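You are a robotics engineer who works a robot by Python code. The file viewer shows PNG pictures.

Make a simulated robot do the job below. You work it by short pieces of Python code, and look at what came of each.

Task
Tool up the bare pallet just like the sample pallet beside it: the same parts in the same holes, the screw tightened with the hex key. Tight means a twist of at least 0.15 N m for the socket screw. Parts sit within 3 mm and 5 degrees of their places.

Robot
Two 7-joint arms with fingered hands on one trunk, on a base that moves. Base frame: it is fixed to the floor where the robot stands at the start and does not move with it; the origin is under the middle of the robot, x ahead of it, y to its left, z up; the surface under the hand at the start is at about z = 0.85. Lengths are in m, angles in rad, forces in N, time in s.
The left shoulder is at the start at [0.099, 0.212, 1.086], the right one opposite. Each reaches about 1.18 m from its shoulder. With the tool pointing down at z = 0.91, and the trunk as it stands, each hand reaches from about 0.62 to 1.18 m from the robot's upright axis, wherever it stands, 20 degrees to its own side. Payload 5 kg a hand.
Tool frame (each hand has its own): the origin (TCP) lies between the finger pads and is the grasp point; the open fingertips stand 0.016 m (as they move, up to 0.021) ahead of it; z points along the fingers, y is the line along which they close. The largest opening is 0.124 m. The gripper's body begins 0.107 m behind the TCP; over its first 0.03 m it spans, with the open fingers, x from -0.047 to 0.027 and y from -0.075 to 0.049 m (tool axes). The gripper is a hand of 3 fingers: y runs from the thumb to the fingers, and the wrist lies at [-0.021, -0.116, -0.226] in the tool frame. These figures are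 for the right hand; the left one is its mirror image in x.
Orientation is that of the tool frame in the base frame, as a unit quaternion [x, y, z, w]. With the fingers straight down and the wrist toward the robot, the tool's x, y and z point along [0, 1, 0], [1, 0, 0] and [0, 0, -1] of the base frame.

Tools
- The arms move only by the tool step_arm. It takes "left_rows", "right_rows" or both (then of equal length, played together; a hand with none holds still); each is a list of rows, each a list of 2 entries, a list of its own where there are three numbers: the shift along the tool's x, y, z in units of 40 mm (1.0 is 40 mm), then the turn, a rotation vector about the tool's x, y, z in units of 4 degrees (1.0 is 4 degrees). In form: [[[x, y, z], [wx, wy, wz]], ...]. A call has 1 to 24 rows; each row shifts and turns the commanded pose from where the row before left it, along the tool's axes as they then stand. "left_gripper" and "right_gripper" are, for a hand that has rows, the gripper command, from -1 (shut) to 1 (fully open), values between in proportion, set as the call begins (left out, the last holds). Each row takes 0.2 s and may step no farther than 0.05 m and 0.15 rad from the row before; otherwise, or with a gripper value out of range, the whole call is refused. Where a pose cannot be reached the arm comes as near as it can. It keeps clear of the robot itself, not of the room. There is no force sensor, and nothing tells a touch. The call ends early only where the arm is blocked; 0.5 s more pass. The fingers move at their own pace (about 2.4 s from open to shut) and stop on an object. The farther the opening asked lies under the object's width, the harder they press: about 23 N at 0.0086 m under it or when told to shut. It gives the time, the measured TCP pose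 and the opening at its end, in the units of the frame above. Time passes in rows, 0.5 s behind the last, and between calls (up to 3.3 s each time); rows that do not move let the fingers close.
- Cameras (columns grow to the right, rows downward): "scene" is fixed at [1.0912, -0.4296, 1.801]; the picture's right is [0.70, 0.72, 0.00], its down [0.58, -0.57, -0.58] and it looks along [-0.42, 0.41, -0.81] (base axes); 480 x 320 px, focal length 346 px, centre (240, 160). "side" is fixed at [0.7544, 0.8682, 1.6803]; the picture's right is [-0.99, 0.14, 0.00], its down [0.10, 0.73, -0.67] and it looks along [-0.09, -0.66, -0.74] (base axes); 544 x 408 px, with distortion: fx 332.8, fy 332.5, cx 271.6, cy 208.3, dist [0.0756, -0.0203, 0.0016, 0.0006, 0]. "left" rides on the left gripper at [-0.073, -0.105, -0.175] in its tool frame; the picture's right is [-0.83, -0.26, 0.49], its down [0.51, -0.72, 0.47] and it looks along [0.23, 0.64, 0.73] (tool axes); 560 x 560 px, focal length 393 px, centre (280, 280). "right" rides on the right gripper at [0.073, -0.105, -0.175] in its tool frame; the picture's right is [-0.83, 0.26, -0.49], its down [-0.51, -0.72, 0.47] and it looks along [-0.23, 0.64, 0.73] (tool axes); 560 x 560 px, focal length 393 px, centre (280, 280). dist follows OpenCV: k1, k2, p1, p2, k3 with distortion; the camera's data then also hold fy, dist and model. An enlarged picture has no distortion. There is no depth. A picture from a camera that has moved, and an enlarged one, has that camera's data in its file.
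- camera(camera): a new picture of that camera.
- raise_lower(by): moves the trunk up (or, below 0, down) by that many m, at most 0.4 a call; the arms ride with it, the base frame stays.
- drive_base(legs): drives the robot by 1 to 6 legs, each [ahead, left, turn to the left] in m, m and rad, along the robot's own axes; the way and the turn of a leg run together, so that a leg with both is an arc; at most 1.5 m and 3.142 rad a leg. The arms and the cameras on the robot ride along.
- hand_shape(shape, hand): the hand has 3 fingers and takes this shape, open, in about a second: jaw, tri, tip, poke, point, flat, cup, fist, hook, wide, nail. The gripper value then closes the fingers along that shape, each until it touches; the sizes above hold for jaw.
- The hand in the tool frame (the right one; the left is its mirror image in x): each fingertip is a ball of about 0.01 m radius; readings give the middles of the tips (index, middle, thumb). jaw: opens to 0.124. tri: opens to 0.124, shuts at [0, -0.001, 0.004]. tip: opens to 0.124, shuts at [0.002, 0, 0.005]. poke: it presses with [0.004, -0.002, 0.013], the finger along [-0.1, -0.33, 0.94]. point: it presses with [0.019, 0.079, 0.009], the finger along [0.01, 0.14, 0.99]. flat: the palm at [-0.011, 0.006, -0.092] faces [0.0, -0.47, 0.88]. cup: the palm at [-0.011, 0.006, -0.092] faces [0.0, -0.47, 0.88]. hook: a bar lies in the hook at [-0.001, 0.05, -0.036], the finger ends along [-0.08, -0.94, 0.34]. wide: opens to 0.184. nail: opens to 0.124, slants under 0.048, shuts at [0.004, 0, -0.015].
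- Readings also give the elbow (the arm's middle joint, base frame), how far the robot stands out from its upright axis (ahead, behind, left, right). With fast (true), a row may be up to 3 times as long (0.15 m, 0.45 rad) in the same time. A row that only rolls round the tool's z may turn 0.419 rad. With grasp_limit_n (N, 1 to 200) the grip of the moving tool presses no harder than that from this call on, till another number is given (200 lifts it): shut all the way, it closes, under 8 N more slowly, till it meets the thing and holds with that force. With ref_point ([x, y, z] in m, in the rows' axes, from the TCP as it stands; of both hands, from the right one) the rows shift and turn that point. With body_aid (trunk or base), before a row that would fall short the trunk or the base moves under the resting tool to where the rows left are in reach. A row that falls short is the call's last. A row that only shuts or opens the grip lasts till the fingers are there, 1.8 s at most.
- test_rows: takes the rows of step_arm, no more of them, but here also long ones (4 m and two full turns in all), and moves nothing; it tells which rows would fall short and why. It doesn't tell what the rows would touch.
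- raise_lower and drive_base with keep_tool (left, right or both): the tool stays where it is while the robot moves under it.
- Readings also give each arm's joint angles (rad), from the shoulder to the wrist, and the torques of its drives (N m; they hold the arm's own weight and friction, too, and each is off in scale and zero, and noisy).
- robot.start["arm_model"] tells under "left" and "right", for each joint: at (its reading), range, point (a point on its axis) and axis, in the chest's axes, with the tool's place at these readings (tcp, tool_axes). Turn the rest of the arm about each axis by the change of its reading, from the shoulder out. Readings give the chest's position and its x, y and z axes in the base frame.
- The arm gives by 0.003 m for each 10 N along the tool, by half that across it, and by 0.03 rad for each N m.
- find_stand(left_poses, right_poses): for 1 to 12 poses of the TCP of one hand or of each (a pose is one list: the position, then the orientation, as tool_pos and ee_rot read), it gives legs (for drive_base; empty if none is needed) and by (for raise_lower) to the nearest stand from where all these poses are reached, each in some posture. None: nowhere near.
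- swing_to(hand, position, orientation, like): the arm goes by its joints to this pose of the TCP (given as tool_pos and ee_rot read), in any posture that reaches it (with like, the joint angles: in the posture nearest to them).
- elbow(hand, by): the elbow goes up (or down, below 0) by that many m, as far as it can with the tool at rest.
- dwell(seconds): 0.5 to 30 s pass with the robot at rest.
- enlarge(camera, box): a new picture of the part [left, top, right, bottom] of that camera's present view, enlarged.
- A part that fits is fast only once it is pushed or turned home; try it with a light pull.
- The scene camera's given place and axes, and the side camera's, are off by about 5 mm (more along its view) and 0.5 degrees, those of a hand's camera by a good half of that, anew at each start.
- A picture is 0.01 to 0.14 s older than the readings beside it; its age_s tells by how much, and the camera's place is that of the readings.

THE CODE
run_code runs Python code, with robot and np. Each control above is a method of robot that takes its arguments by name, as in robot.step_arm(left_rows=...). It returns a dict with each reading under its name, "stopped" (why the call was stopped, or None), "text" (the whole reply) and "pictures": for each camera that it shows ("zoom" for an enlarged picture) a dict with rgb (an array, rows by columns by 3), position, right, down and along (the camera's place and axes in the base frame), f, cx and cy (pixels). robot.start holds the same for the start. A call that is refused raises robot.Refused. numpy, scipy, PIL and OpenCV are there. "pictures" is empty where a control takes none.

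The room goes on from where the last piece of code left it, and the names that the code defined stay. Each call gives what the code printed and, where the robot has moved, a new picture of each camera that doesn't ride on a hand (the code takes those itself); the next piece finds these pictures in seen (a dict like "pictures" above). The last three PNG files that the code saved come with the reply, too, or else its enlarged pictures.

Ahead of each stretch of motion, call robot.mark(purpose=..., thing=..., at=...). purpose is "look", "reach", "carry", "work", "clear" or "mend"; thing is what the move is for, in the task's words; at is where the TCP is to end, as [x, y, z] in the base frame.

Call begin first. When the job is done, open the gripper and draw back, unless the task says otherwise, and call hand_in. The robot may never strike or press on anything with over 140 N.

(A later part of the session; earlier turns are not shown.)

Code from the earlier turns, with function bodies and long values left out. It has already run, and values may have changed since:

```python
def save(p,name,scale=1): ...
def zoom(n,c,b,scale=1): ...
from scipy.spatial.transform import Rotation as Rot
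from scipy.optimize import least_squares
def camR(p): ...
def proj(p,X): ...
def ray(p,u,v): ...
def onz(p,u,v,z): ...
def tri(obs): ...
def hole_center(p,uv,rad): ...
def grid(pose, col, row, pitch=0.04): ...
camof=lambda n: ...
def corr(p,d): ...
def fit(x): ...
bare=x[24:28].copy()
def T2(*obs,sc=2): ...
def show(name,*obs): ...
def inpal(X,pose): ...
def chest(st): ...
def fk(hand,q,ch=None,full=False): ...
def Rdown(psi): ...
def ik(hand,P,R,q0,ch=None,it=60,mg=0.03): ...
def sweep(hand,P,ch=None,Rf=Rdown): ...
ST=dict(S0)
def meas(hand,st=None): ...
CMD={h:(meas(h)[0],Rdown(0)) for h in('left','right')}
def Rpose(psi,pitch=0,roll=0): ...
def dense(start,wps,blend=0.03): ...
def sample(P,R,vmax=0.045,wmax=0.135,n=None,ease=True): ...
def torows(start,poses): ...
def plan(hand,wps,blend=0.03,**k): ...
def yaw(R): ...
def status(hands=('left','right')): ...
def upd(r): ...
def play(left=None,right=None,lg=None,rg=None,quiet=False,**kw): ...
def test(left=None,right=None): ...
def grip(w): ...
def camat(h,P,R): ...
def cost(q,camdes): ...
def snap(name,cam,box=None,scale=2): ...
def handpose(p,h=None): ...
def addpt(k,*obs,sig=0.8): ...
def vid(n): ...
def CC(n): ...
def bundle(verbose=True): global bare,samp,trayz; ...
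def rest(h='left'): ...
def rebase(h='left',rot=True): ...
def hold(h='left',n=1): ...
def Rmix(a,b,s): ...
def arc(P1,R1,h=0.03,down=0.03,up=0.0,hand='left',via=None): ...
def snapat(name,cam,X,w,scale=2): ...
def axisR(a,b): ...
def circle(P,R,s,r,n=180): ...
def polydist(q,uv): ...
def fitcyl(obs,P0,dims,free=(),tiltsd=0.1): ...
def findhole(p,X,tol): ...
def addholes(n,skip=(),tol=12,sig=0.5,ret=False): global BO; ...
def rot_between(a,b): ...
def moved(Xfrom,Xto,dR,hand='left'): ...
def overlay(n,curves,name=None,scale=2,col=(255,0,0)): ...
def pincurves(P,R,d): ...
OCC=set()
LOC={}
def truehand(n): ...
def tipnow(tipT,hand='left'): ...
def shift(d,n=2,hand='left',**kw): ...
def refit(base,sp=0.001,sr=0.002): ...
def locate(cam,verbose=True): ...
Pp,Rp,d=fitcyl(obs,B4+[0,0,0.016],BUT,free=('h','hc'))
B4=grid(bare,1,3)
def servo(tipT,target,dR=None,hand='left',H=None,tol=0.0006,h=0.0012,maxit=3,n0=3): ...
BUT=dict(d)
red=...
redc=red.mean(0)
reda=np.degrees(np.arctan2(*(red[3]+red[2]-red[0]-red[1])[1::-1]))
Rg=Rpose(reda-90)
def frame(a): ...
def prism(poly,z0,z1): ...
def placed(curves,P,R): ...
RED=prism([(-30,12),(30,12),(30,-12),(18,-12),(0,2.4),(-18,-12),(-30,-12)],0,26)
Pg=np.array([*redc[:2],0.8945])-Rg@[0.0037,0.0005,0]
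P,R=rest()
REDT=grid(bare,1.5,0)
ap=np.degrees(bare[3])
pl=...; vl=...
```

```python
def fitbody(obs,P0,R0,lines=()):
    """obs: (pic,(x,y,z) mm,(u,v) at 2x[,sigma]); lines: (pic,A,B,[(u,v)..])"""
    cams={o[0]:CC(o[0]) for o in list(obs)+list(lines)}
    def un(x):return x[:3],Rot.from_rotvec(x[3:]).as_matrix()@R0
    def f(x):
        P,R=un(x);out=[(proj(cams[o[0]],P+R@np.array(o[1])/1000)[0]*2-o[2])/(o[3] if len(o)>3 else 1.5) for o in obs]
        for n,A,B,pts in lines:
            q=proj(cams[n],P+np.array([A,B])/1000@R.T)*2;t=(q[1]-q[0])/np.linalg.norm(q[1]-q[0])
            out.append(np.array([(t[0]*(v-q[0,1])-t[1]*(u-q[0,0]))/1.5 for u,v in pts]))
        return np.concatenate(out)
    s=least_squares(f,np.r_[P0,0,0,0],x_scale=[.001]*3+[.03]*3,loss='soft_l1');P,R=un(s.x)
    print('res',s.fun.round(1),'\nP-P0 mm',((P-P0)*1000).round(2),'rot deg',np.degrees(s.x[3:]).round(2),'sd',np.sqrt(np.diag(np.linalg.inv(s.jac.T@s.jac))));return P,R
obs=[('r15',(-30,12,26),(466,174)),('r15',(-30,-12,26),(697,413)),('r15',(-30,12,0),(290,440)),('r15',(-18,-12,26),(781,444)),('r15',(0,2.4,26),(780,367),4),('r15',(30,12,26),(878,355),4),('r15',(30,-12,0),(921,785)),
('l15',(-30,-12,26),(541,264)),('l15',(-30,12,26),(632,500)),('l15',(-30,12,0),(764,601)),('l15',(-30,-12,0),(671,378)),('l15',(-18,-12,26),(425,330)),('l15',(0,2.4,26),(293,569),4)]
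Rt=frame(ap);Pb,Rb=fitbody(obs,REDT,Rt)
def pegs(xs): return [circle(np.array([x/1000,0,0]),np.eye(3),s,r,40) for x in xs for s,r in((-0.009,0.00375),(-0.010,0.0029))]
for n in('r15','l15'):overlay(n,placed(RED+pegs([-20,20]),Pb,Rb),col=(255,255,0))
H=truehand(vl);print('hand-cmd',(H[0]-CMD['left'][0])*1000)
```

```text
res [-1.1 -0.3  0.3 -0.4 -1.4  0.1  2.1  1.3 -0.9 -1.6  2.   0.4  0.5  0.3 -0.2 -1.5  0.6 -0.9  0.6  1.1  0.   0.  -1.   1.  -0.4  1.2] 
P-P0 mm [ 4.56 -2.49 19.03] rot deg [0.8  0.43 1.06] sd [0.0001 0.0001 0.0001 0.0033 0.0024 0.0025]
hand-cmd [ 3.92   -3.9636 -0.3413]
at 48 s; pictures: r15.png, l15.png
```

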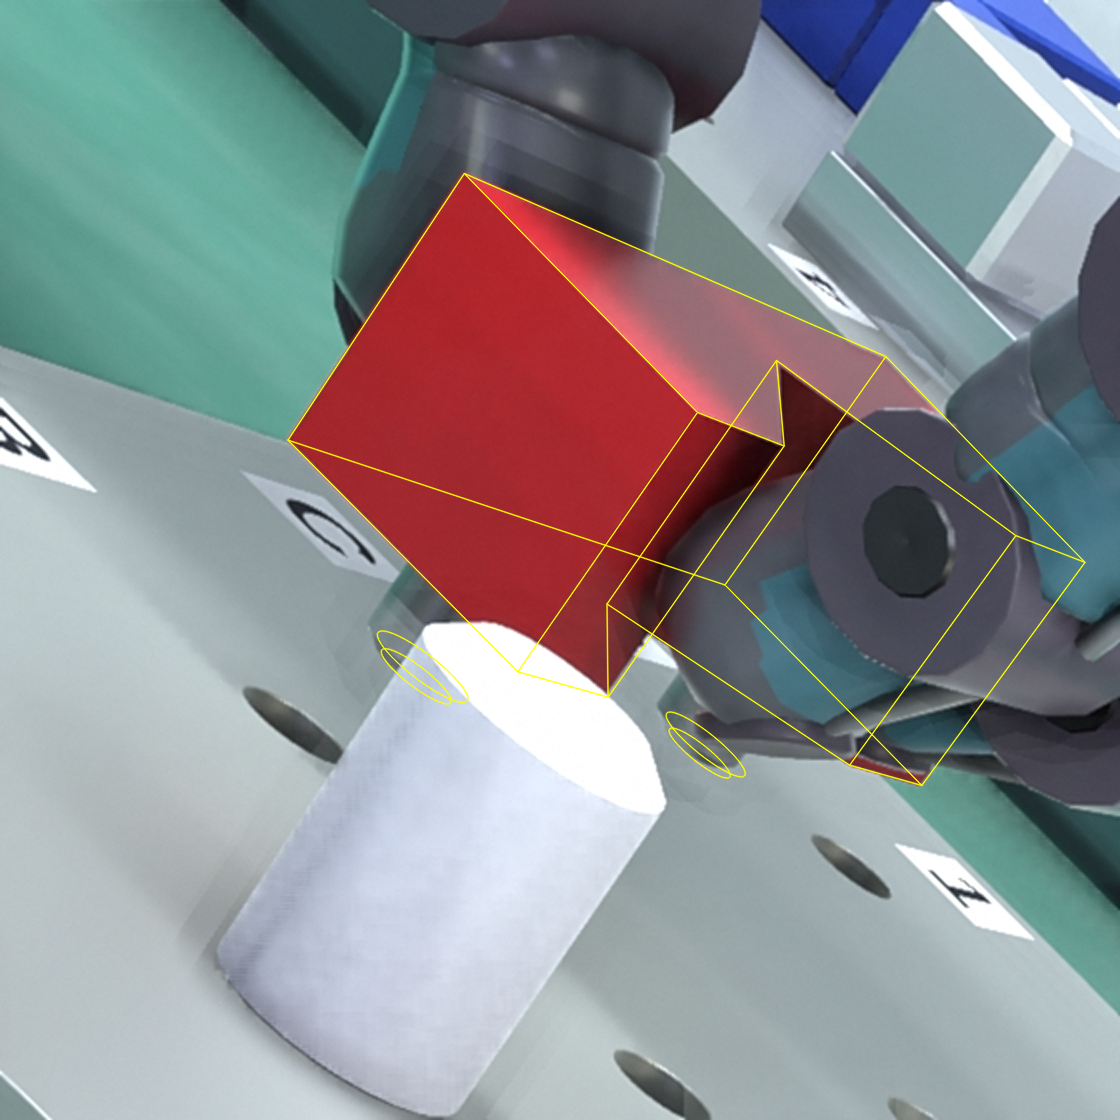

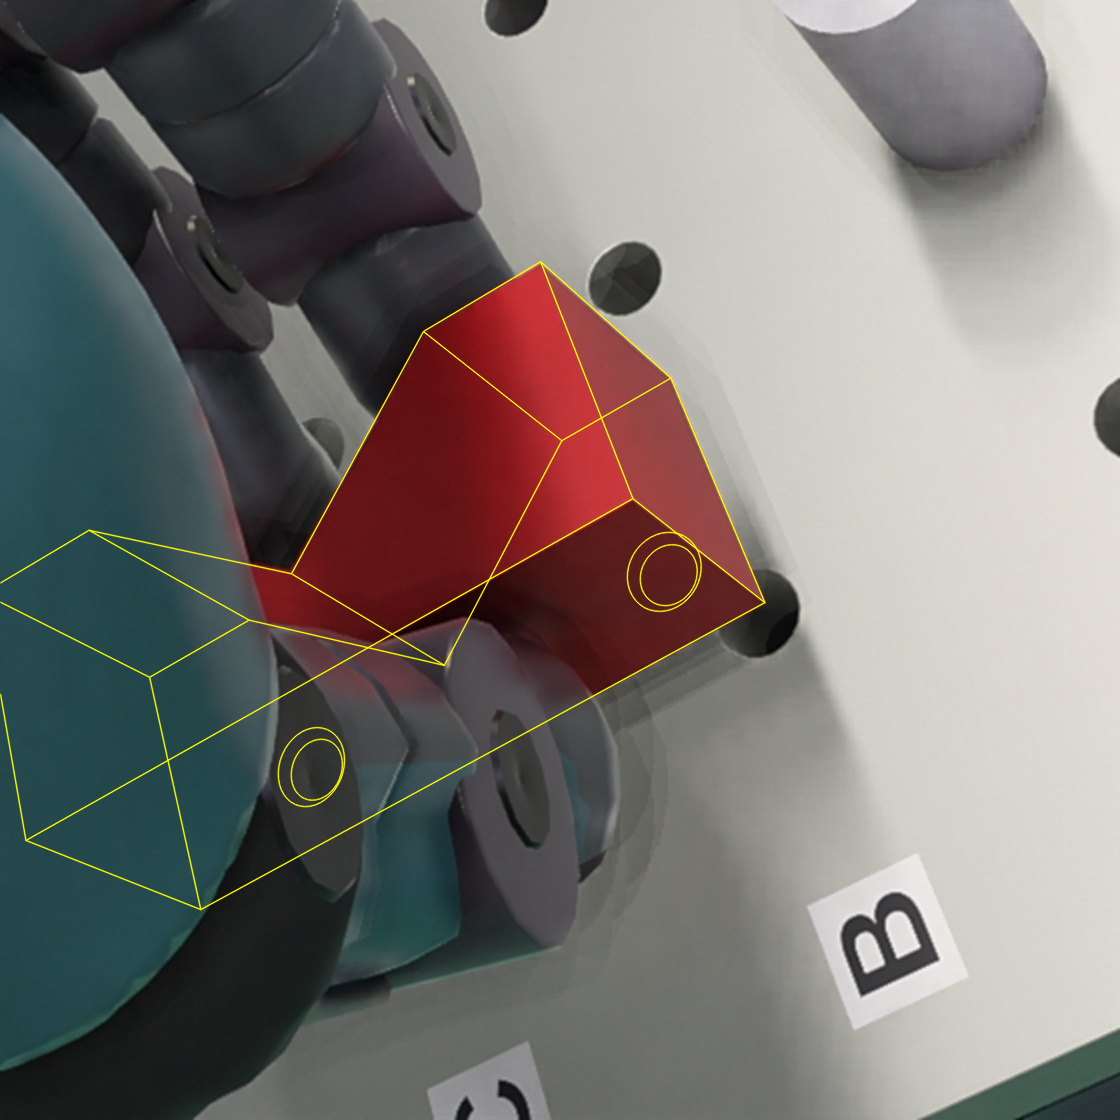

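```python
def insert(tipT,target,t,depth,hand='left',n=5):
    P0,R0=CMD[hand];e=(target-t)*[0.6,0.6,0];dz=t[2]-target[2]
    play(**{hand:plan(hand,[(P0+e+[0,0,-dz-0.001],R0),(P0+e+[0,0,-dz-depth],R0)],blend=0,n=n)})
    t,P,R=tipnow(tipT,hand);print('tip-hole',(t-target)*1000,'hand-cmd',(P-CMD[hand][0])*1000);return t,P,R
tip=Pb+Rb@[0,0.001,-0.0095];tipT=H[1].T@(tip-H[0]);RbT=H[1].T@Rb
t,P,R=servo(tipT,REDT,Rt@Rb.T,H=H,h=0.0016)
print('rot err',np.degrees(Rot.from_matrix(R@RbT@Rt.T).as_rotvec()))
if np.linalg.norm((t-REDT)[:2])<0.0007:
    t,P,R=insert(tipT,REDT,t,0.0102)
locate('right');snapat('r16','right',REDT+[0,0,0.015],94);overlay('r16',placed(RED,REDT-Rt@[0,0.001,0],Rt),col=(255,255,0))
snapat('l16','left',REDT+[-0.012,0,0.015],180);overlay('l16',placed(RED,REDT-Rt@[0,0.001,0],Rt),col=(255,255,0))
```

```text
tip-target [0.48 0.13 1.76]
rot err [ 0.2023 -0.1262  0.0522]
left [ 0.8011 -0.1822  0.8969] psi -85.1 err mm [ 3.2 -4.3  0.6] deg [-0.1  -0.07  0.27] grip 0.0184
   tips [[-8.0, 19.4, 4.2], [15.1, 15.4, 5.1], [-1.4, -19.3, 2.9]] q [1.923, 0.195, -1.054, 1.349, 1.468, -1.342, -0.459]
tip-hole [-0.1553  0.18   -9.6526] hand-cmd [ 3.9119 -3.8579  0.4333]
right 17 holes rms 0.27 [-0.11 -0.53 -0.55  1.72 -1.51 -0.92]
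at 50 s; pictures: scene, side, r16.png, l16.png
```

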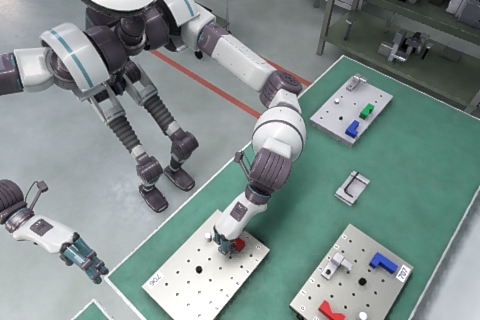

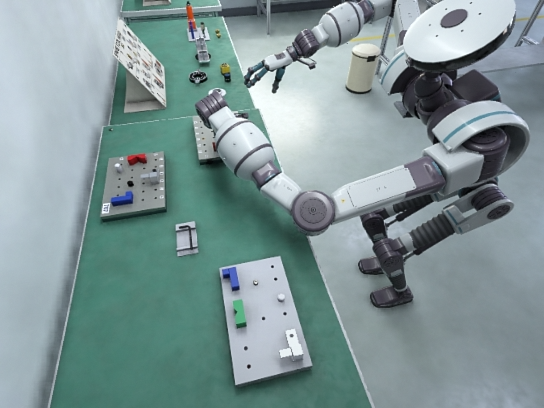

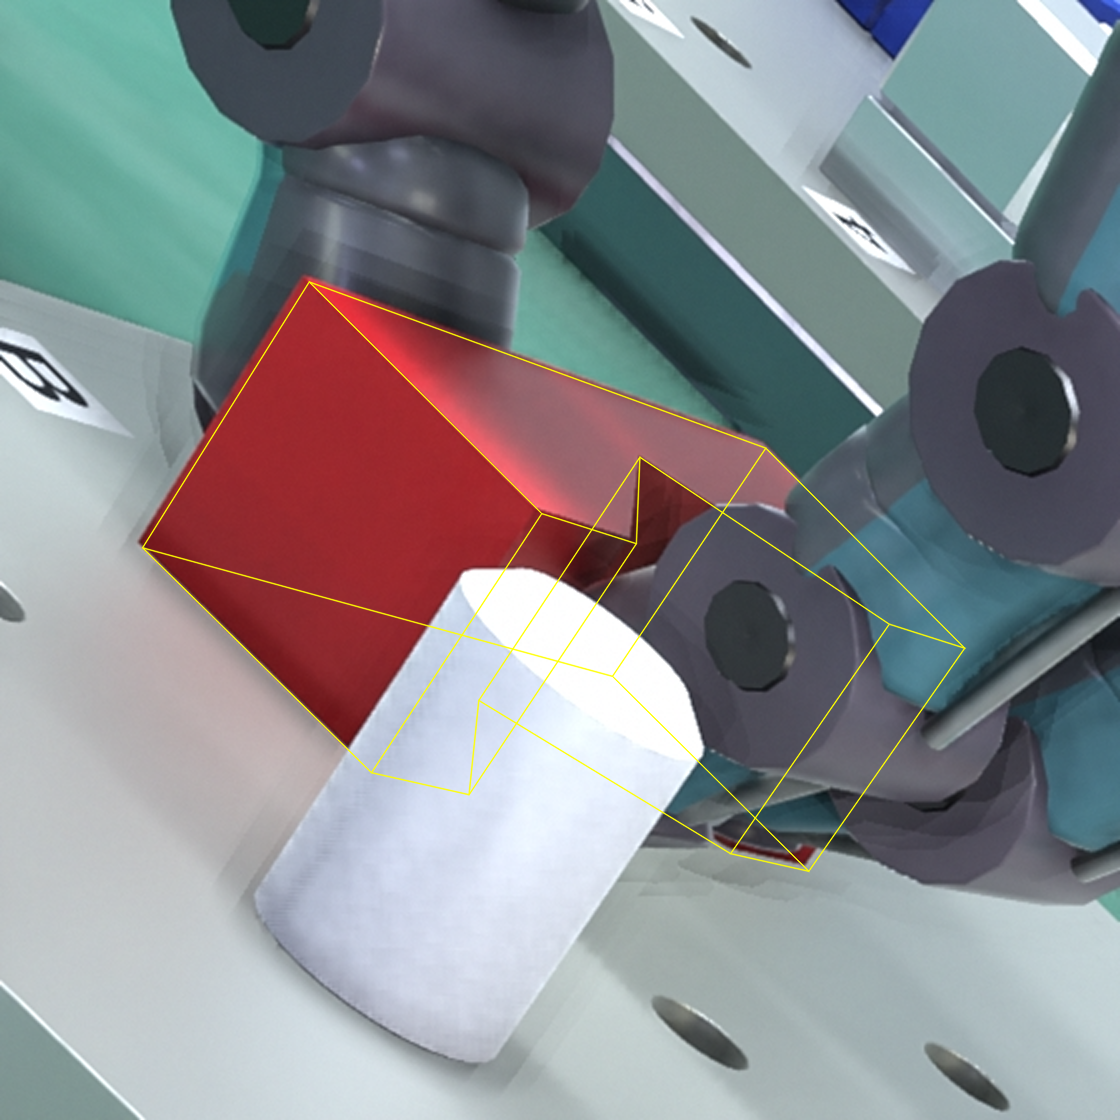

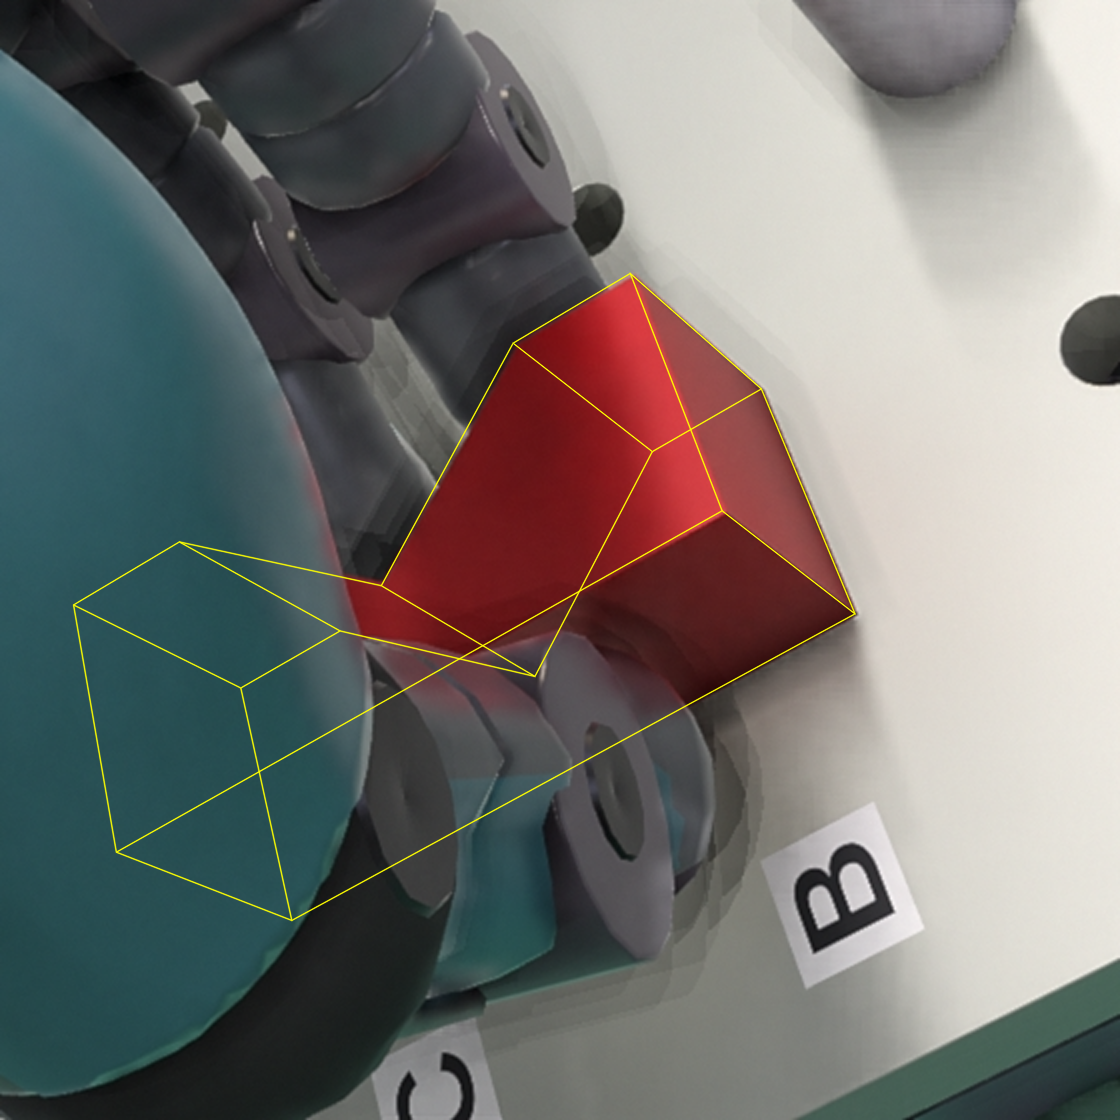

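```python
OCC|={(1,0),(2,0)}
CMD['left']=(CMD['left'][0]+[0.0033,-0.0036,0.0002],CMD['left'][1])
blue=np.array([T2(*o)[0] for o in[(('d_t1',281,196),('l_tray',536,233)),(('d_t1',328,455),('l_tray',308,387)),(('d_t1',227,474),('l_tray',277,319)),(('d_t1',185,215),('l_tray',500,163))]])
bluec=blue.mean(0);bluea=np.degrees(np.arctan2(*(blue[1]+blue[2]-blue[0]-blue[3])[1::-1]));print(bluec,bluea)
BLT=grid(bare,0.5,5)
def test2(hand,wps,**k):
    ps=[];s=CMD[hand]
    for w in wps:
        ps+=sample(*dense(s,[w]),n=24//len(wps),ease=False);s=w
    print(robot.test_rows(**{hand+'_rows':torows(CMD[hand],ps)})['text'].split('\n')[0])
for a,b in((-84.6,5.7),(-174.6,-84.3)):
    print(a,b);test2('left',[(bluec+[0,0,0.05],Rpose(a)),(bluec,Rpose(a)),(BLT+[0,0,0.08],Rpose(b)),(BLT+[0,0,0.018],Rpose(b))])
```

```text
[0.793  0.3954 0.8941] 95.29979077592913
-84.6 5.7
every row is in reach
-174.6 -84.3
every row is in reach
at 50 s; pictures: scene, side
```

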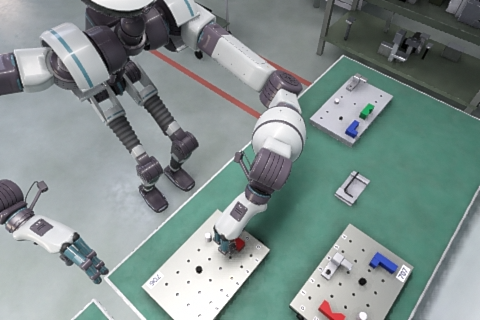

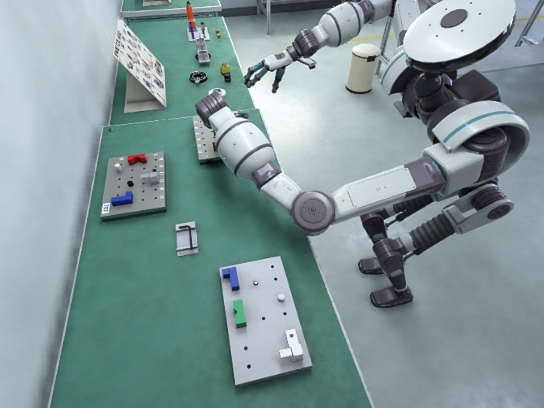

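```python
robot.mark(purpose='clear',thing='red V block',at=(CMD['left'][0]+[0,0,0.06]).tolist())
play(left=hold(),lg=grip(0.042),quiet=True)
Rbl=frame(bluea-180);Rg=Rpose(bluea-180);Pg=np.array([*bluec[:2],0.93])+Rbl@[0.0005,0.003,0]
pl=plan('left',arc(Pg,Rg,h=0.015,down=0.025,up=0.05),blend=0.025);print(len(pl))
robot.mark(purpose='reach',thing='blue corner block',at=(Pg-[0,0,0.037]).tolist())
play(left=pl,lg=grip(0.073))
BLUE=prism([(-30,-9.5),(30,-9.5),(30,28.5),(11.5,28.5),(11.5,9.5),(-30,9.5)],0,22)
snapat('l17','left',bluec,260);overlay('l17',placed(BLUE,bluec-[0,0,0.0215],Rbl),col=(255,255,0))
locate('right');snapat('r17','right',REDT+[0,0,0.015],94);overlay('r17',placed(RED,REDT-Rt@[0,0.001,0],Rt),col=(255,255,0))
print((rest()[0]-CMD['left'][0])*1000)
```

```text
17
left [0.7939 0.3945 0.9292] psi -84.7 err mm [-2.1 -0.7 -0.8] deg [-0.46  0.09 -0.03] grip 0.0702
   tips [[-9.3, 45.5, 4.8], [15.7, 46.2, 5.5], [0.0, -47.4, 3.1]] q [1.82, 0.918, -0.768, 1.323, 1.82, -1.703, -1.073]
right 17 holes rms 0.23 [-0.21 -0.53 -0.48  1.63 -1.35 -0.85]
[-0.1445 -0.8204 -1.3401]
at 55 s; pictures: scene, side, l17.png, r17.png
```

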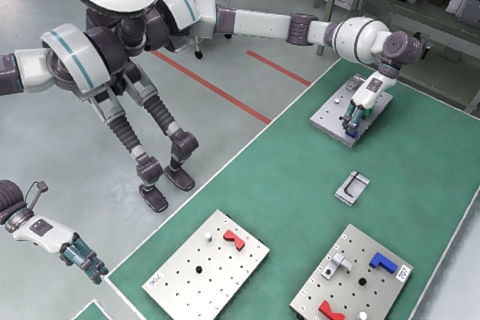

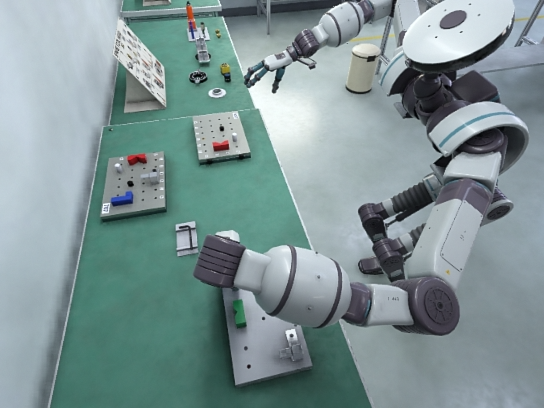

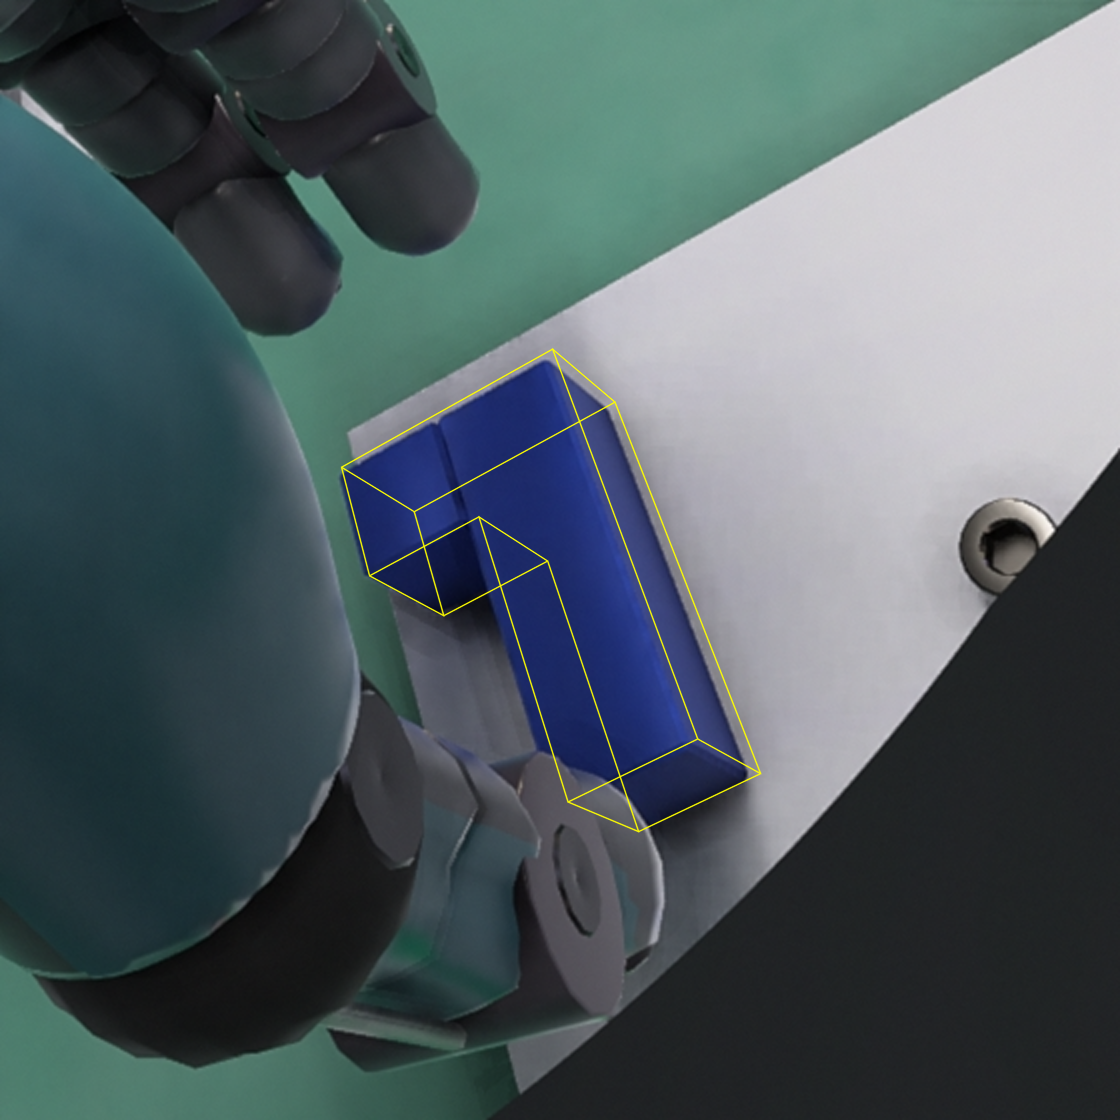

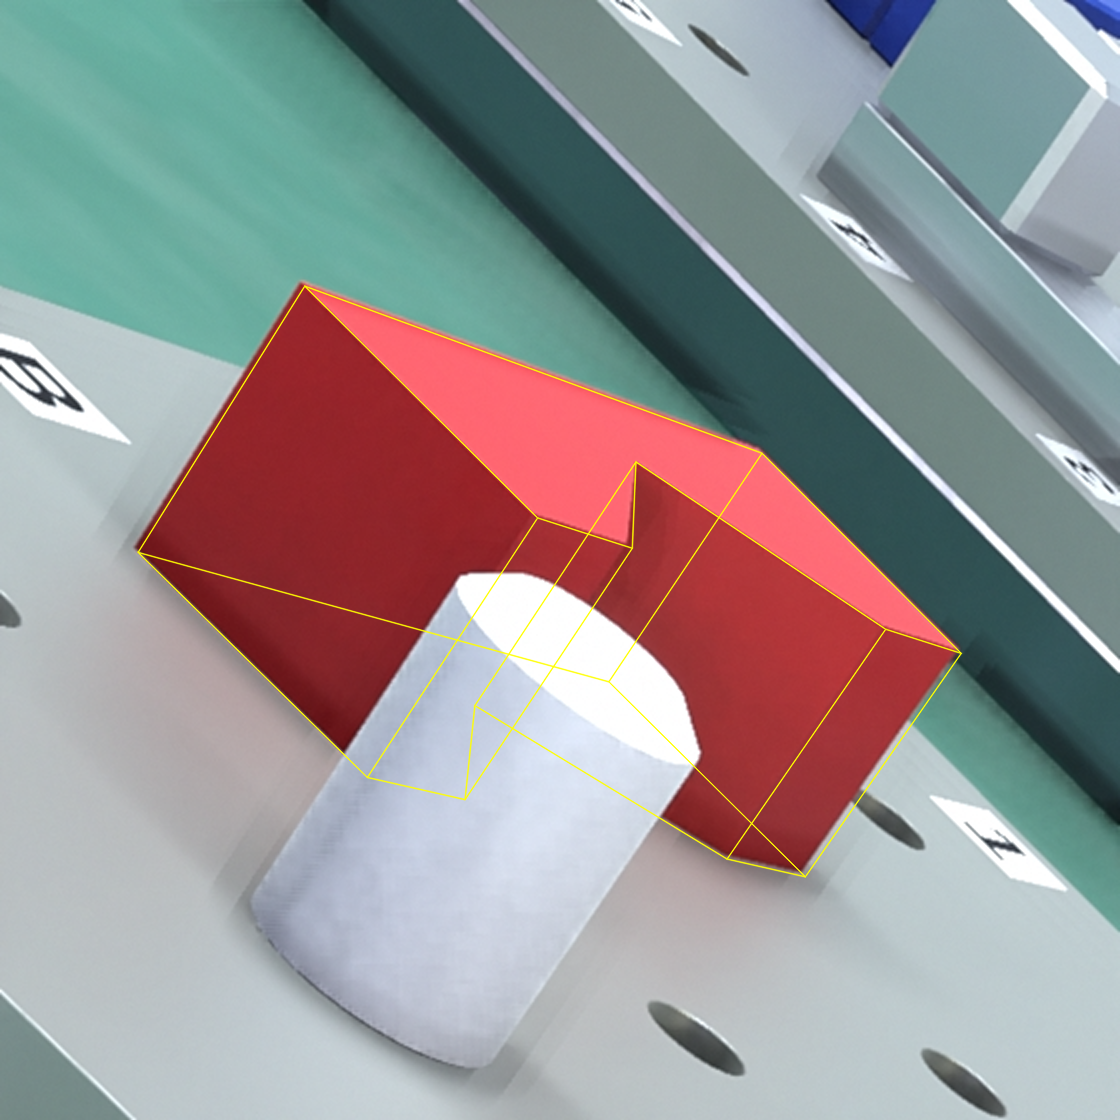

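```python
Pg=np.array([*bluec[:2],0.8938])+Rbl@[0.0,0.004,0]
play(left=plan('left',[(Pg,Rg)],vmax=0.015))
play(left=hold(),lg=-1,grasp_limit_n=13)
robot.mark(purpose='carry',thing='blue corner block',at=(BLT+[0,0,0.02]).tolist())
if 0.05<ST['left_grip_width']<0.063:
    play(left=plan('left',[(CMD['left'][0]+[0,0,0.05],Rg)],vmax=0.013))
snapat('l18','left',bluec+[0,0,0.045],260);snapat('s18','scene',bluec+[0,0,0.02],70)
```

```text
left [0.795  0.396  0.8942] psi -84.5 err mm [-2.   0.2  0.4] deg [-0.23  0.1   0.2 ] grip 0.0702
   tips [[-9.3, 45.5, 4.8], [15.7, 46.2, 5.5], [0.0, -47.4, 3.1]] q [1.77, 0.925, -0.78, 1.325, 1.812, -1.658, -1.108]
left [0.7949 0.396  0.8941] psi -84.5 err mm [-2.1  0.2  0.3] deg [-0.11 -0.01  0.2 ] grip 0.0558
   tips [[-8.5, 38.0, 4.8], [15.8, 38.0, 5.3], [-1.2, -37.8, 3.0]] q [1.77, 0.925, -0.78, 1.326, 1.81, -1.658, -1.108]
left [0.7963 0.3969 0.9435] psi -84.7 err mm [-0.7  1.1 -0.3] deg [-0.35  0.1  -0.03] grip 0.0544
   tips [[-8.5, 38.0, 4.8], [15.8, 38.0, 5.3], [-0.3, -38.2, 4.3]] q [1.836, 0.909, -0.759, 1.307, 1.813, -1.724, -1.07]
at 59 s; pictures: scene, side, l18.png, s18.png
```

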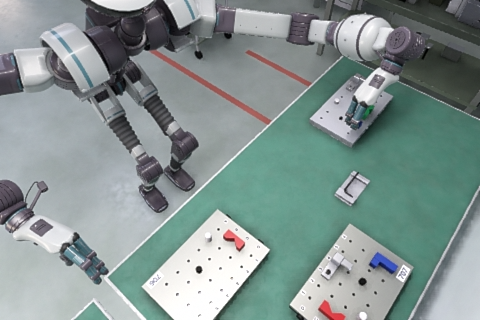

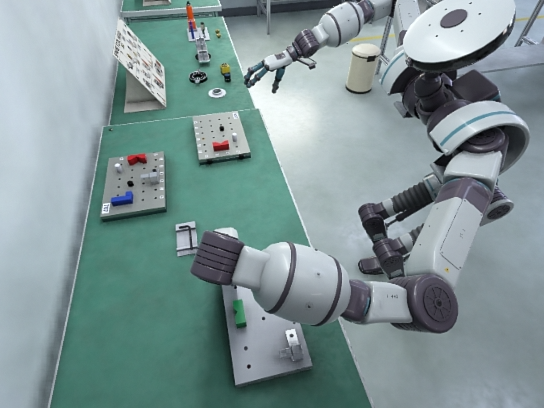

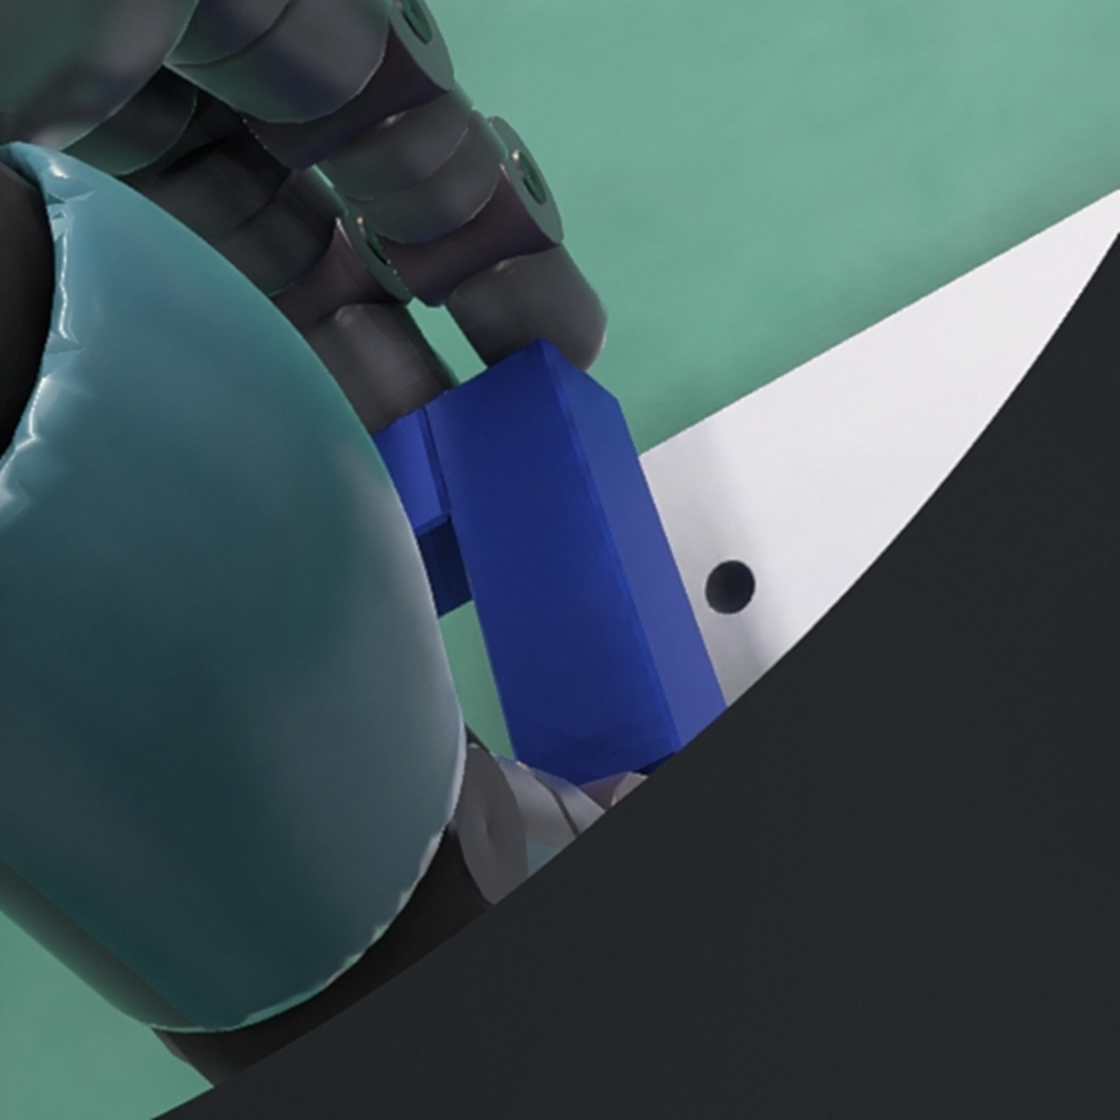

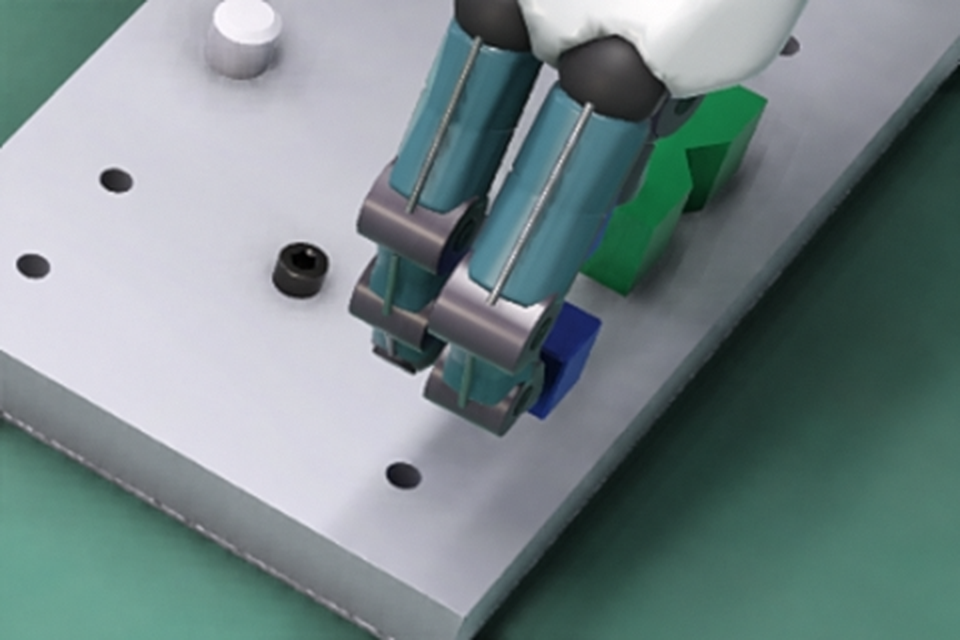

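```python
R1=Rpose(ap);P1=BLT+[0,0,0.038]+Rt@[0,0.003,0]
pl=plan('left',arc(P1,R1,h=0.03,down=0.055,up=0.02),blend=0.03);print(len(pl));test(left=pl)
play(left=pl)
vl=locate('left');vr=locate('right')
snapat('r19','right',BLT+[0,0,0.02],110);snapat('l19','left',BLT+[0,0,0.028],200)
```

```text
21
every row is in reach
left fingertips at the last pose, as now bent (base frame): [[0.825, -0.385, 0.91], [0.824, -0.36, 0.91], [0.75, -0.384, 0.911]]
left [ 0.7891 -0.3809  0.9155] psi 6.0 err mm [ 2.  -0.6  0.2] deg [-0.25  0.07  0.28] grip 0.0545
   tips [[-8.5, 38.0, 4.8], [15.8, 38.0, 5.3], [-0.3, -38.2, 4.3]] q [2.267, -0.258, -1.548, 1.114, 0.988, -1.541, 1.478]
left 3 holes rms 0.75 [-1.38  0.55  0.44  1.29 -0.44  2.84]
right 12 holes rms 0.28 [-0.32 -0.69 -0.36  1.44 -1.41 -0.79]
at 64 s; pictures: scene, side, r19.png, l19.png
```

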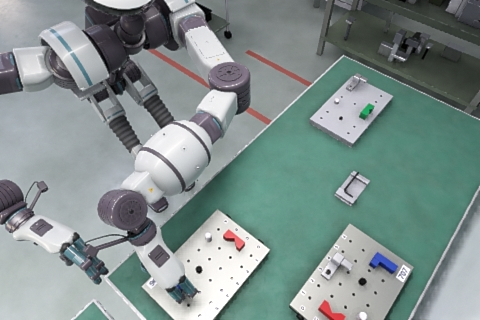

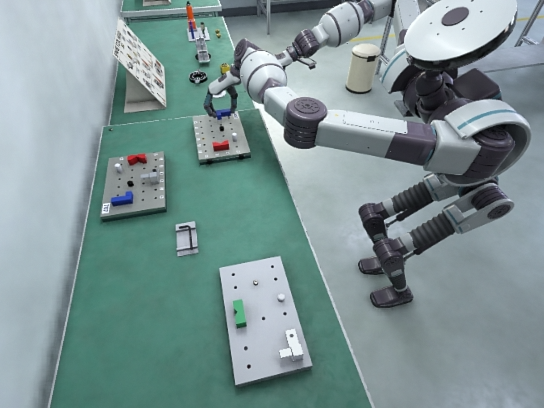

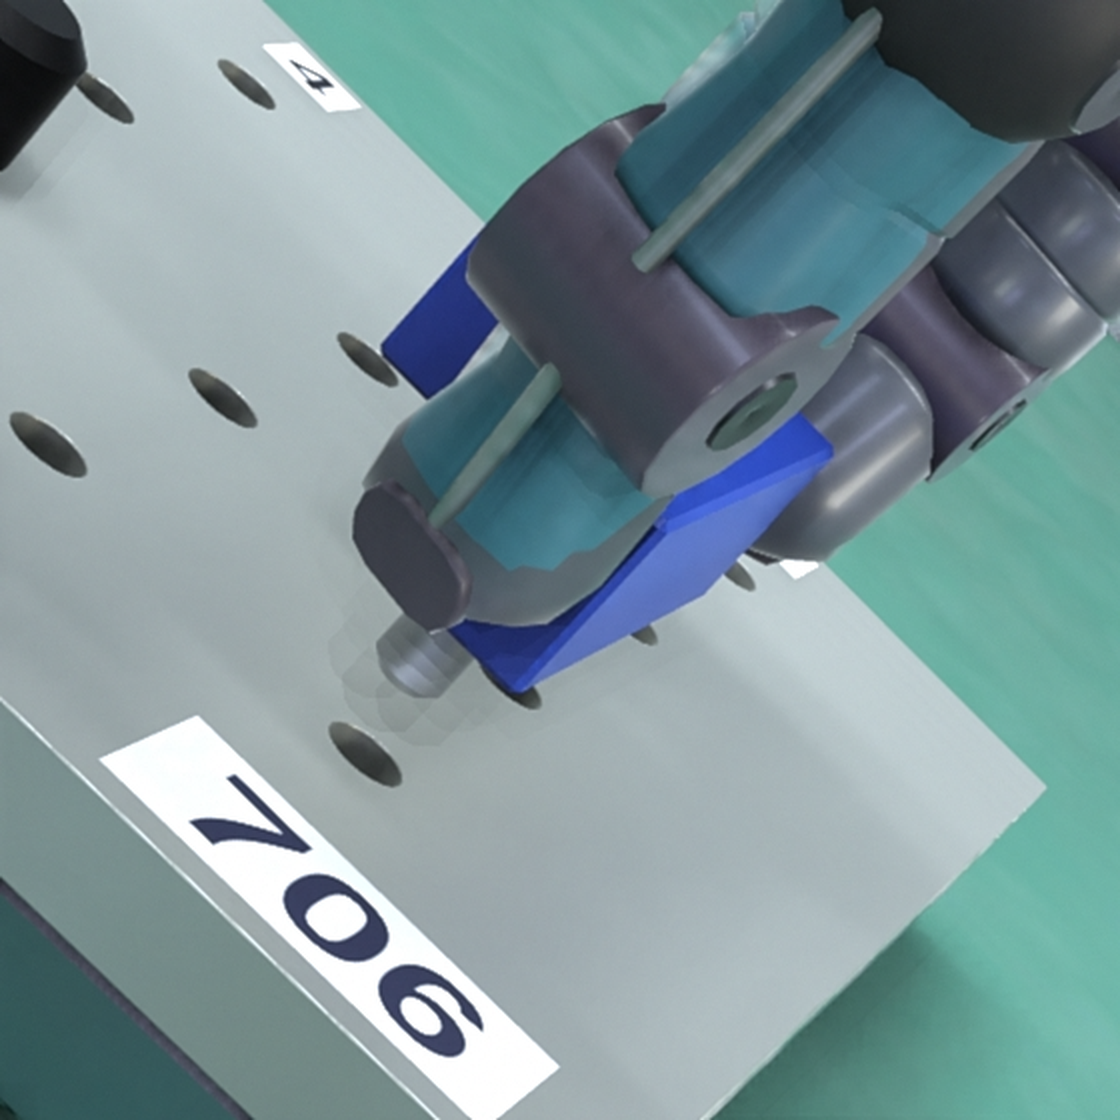

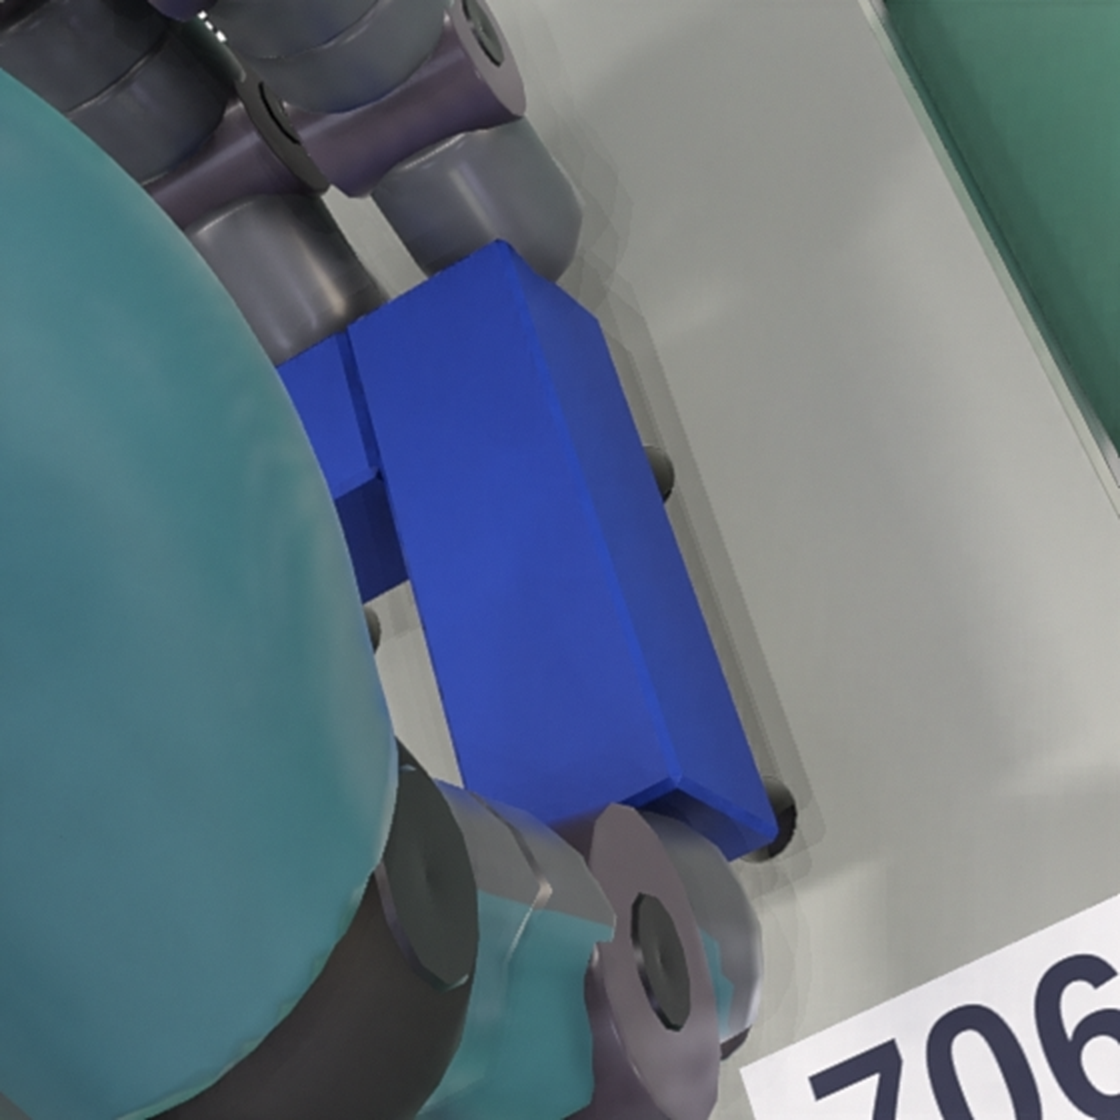

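```python
a,b,c,e=29.7,9.7,21.7,0.3
obs=[('r19',(-a,-b,c),(664,524)),('r19',(a,-b,c),(832,452)),('r19',(-a,-b,e),(524,692)),('r19',(a,-b,e),(706,592),3),('r19',(12.3,27.7,e),(383,349),2),
('l19',(a,-b,c),(504,240)),('l19',(-a,-b,c),(678,780)),('l19',(-a,-b,e),(778,834)),('l19',(a,-b,e),(599,320))]
Pb,Rb=fitbody(obs,BLT,Rt)
BLUE=prism([(-30,-10),(30,-10),(30,28),(12,28),(12,10),(-30,10)],0,22)
snapat('d19','side',BLT+[0,0,0.02],50)
for n in('r19','l19','d19'):overlay(n,placed(BLUE+pegs([-20,20]),Pb+[0,0,0.0003],Rb)+[circle(grid(bare,c,5),np.eye(3),0,0.004) for c in range(4)],col=(255,255,0))
H=truehand(vl);print('hand-cmd',(H[0]-CMD['left'][0])*1000,[o[1] for o in LOC[vl]])
```

```text
res [ 0.9  0.2  0.7 -0.3 -9.  -0.9 -3.1  1.5 -4.2  0.1 -1.3 -4.1  0.1 -0.3  2.   2.9  0.4 -1.1] 
P-P0 mm [-0.18  2.67 17.73] rot deg [ 0.07  0.87 -0.06] sd [0.0002 0.0001 0.0001 0.0049 0.0036 0.0031]
hand-cmd [ 1.7208  2.8126 -0.4087] [('bare', 0, 2), ('bare', 1, 1), ('bare', 0, 0)]
at 64 s; pictures: r19.png, l19.png, d19.png
```

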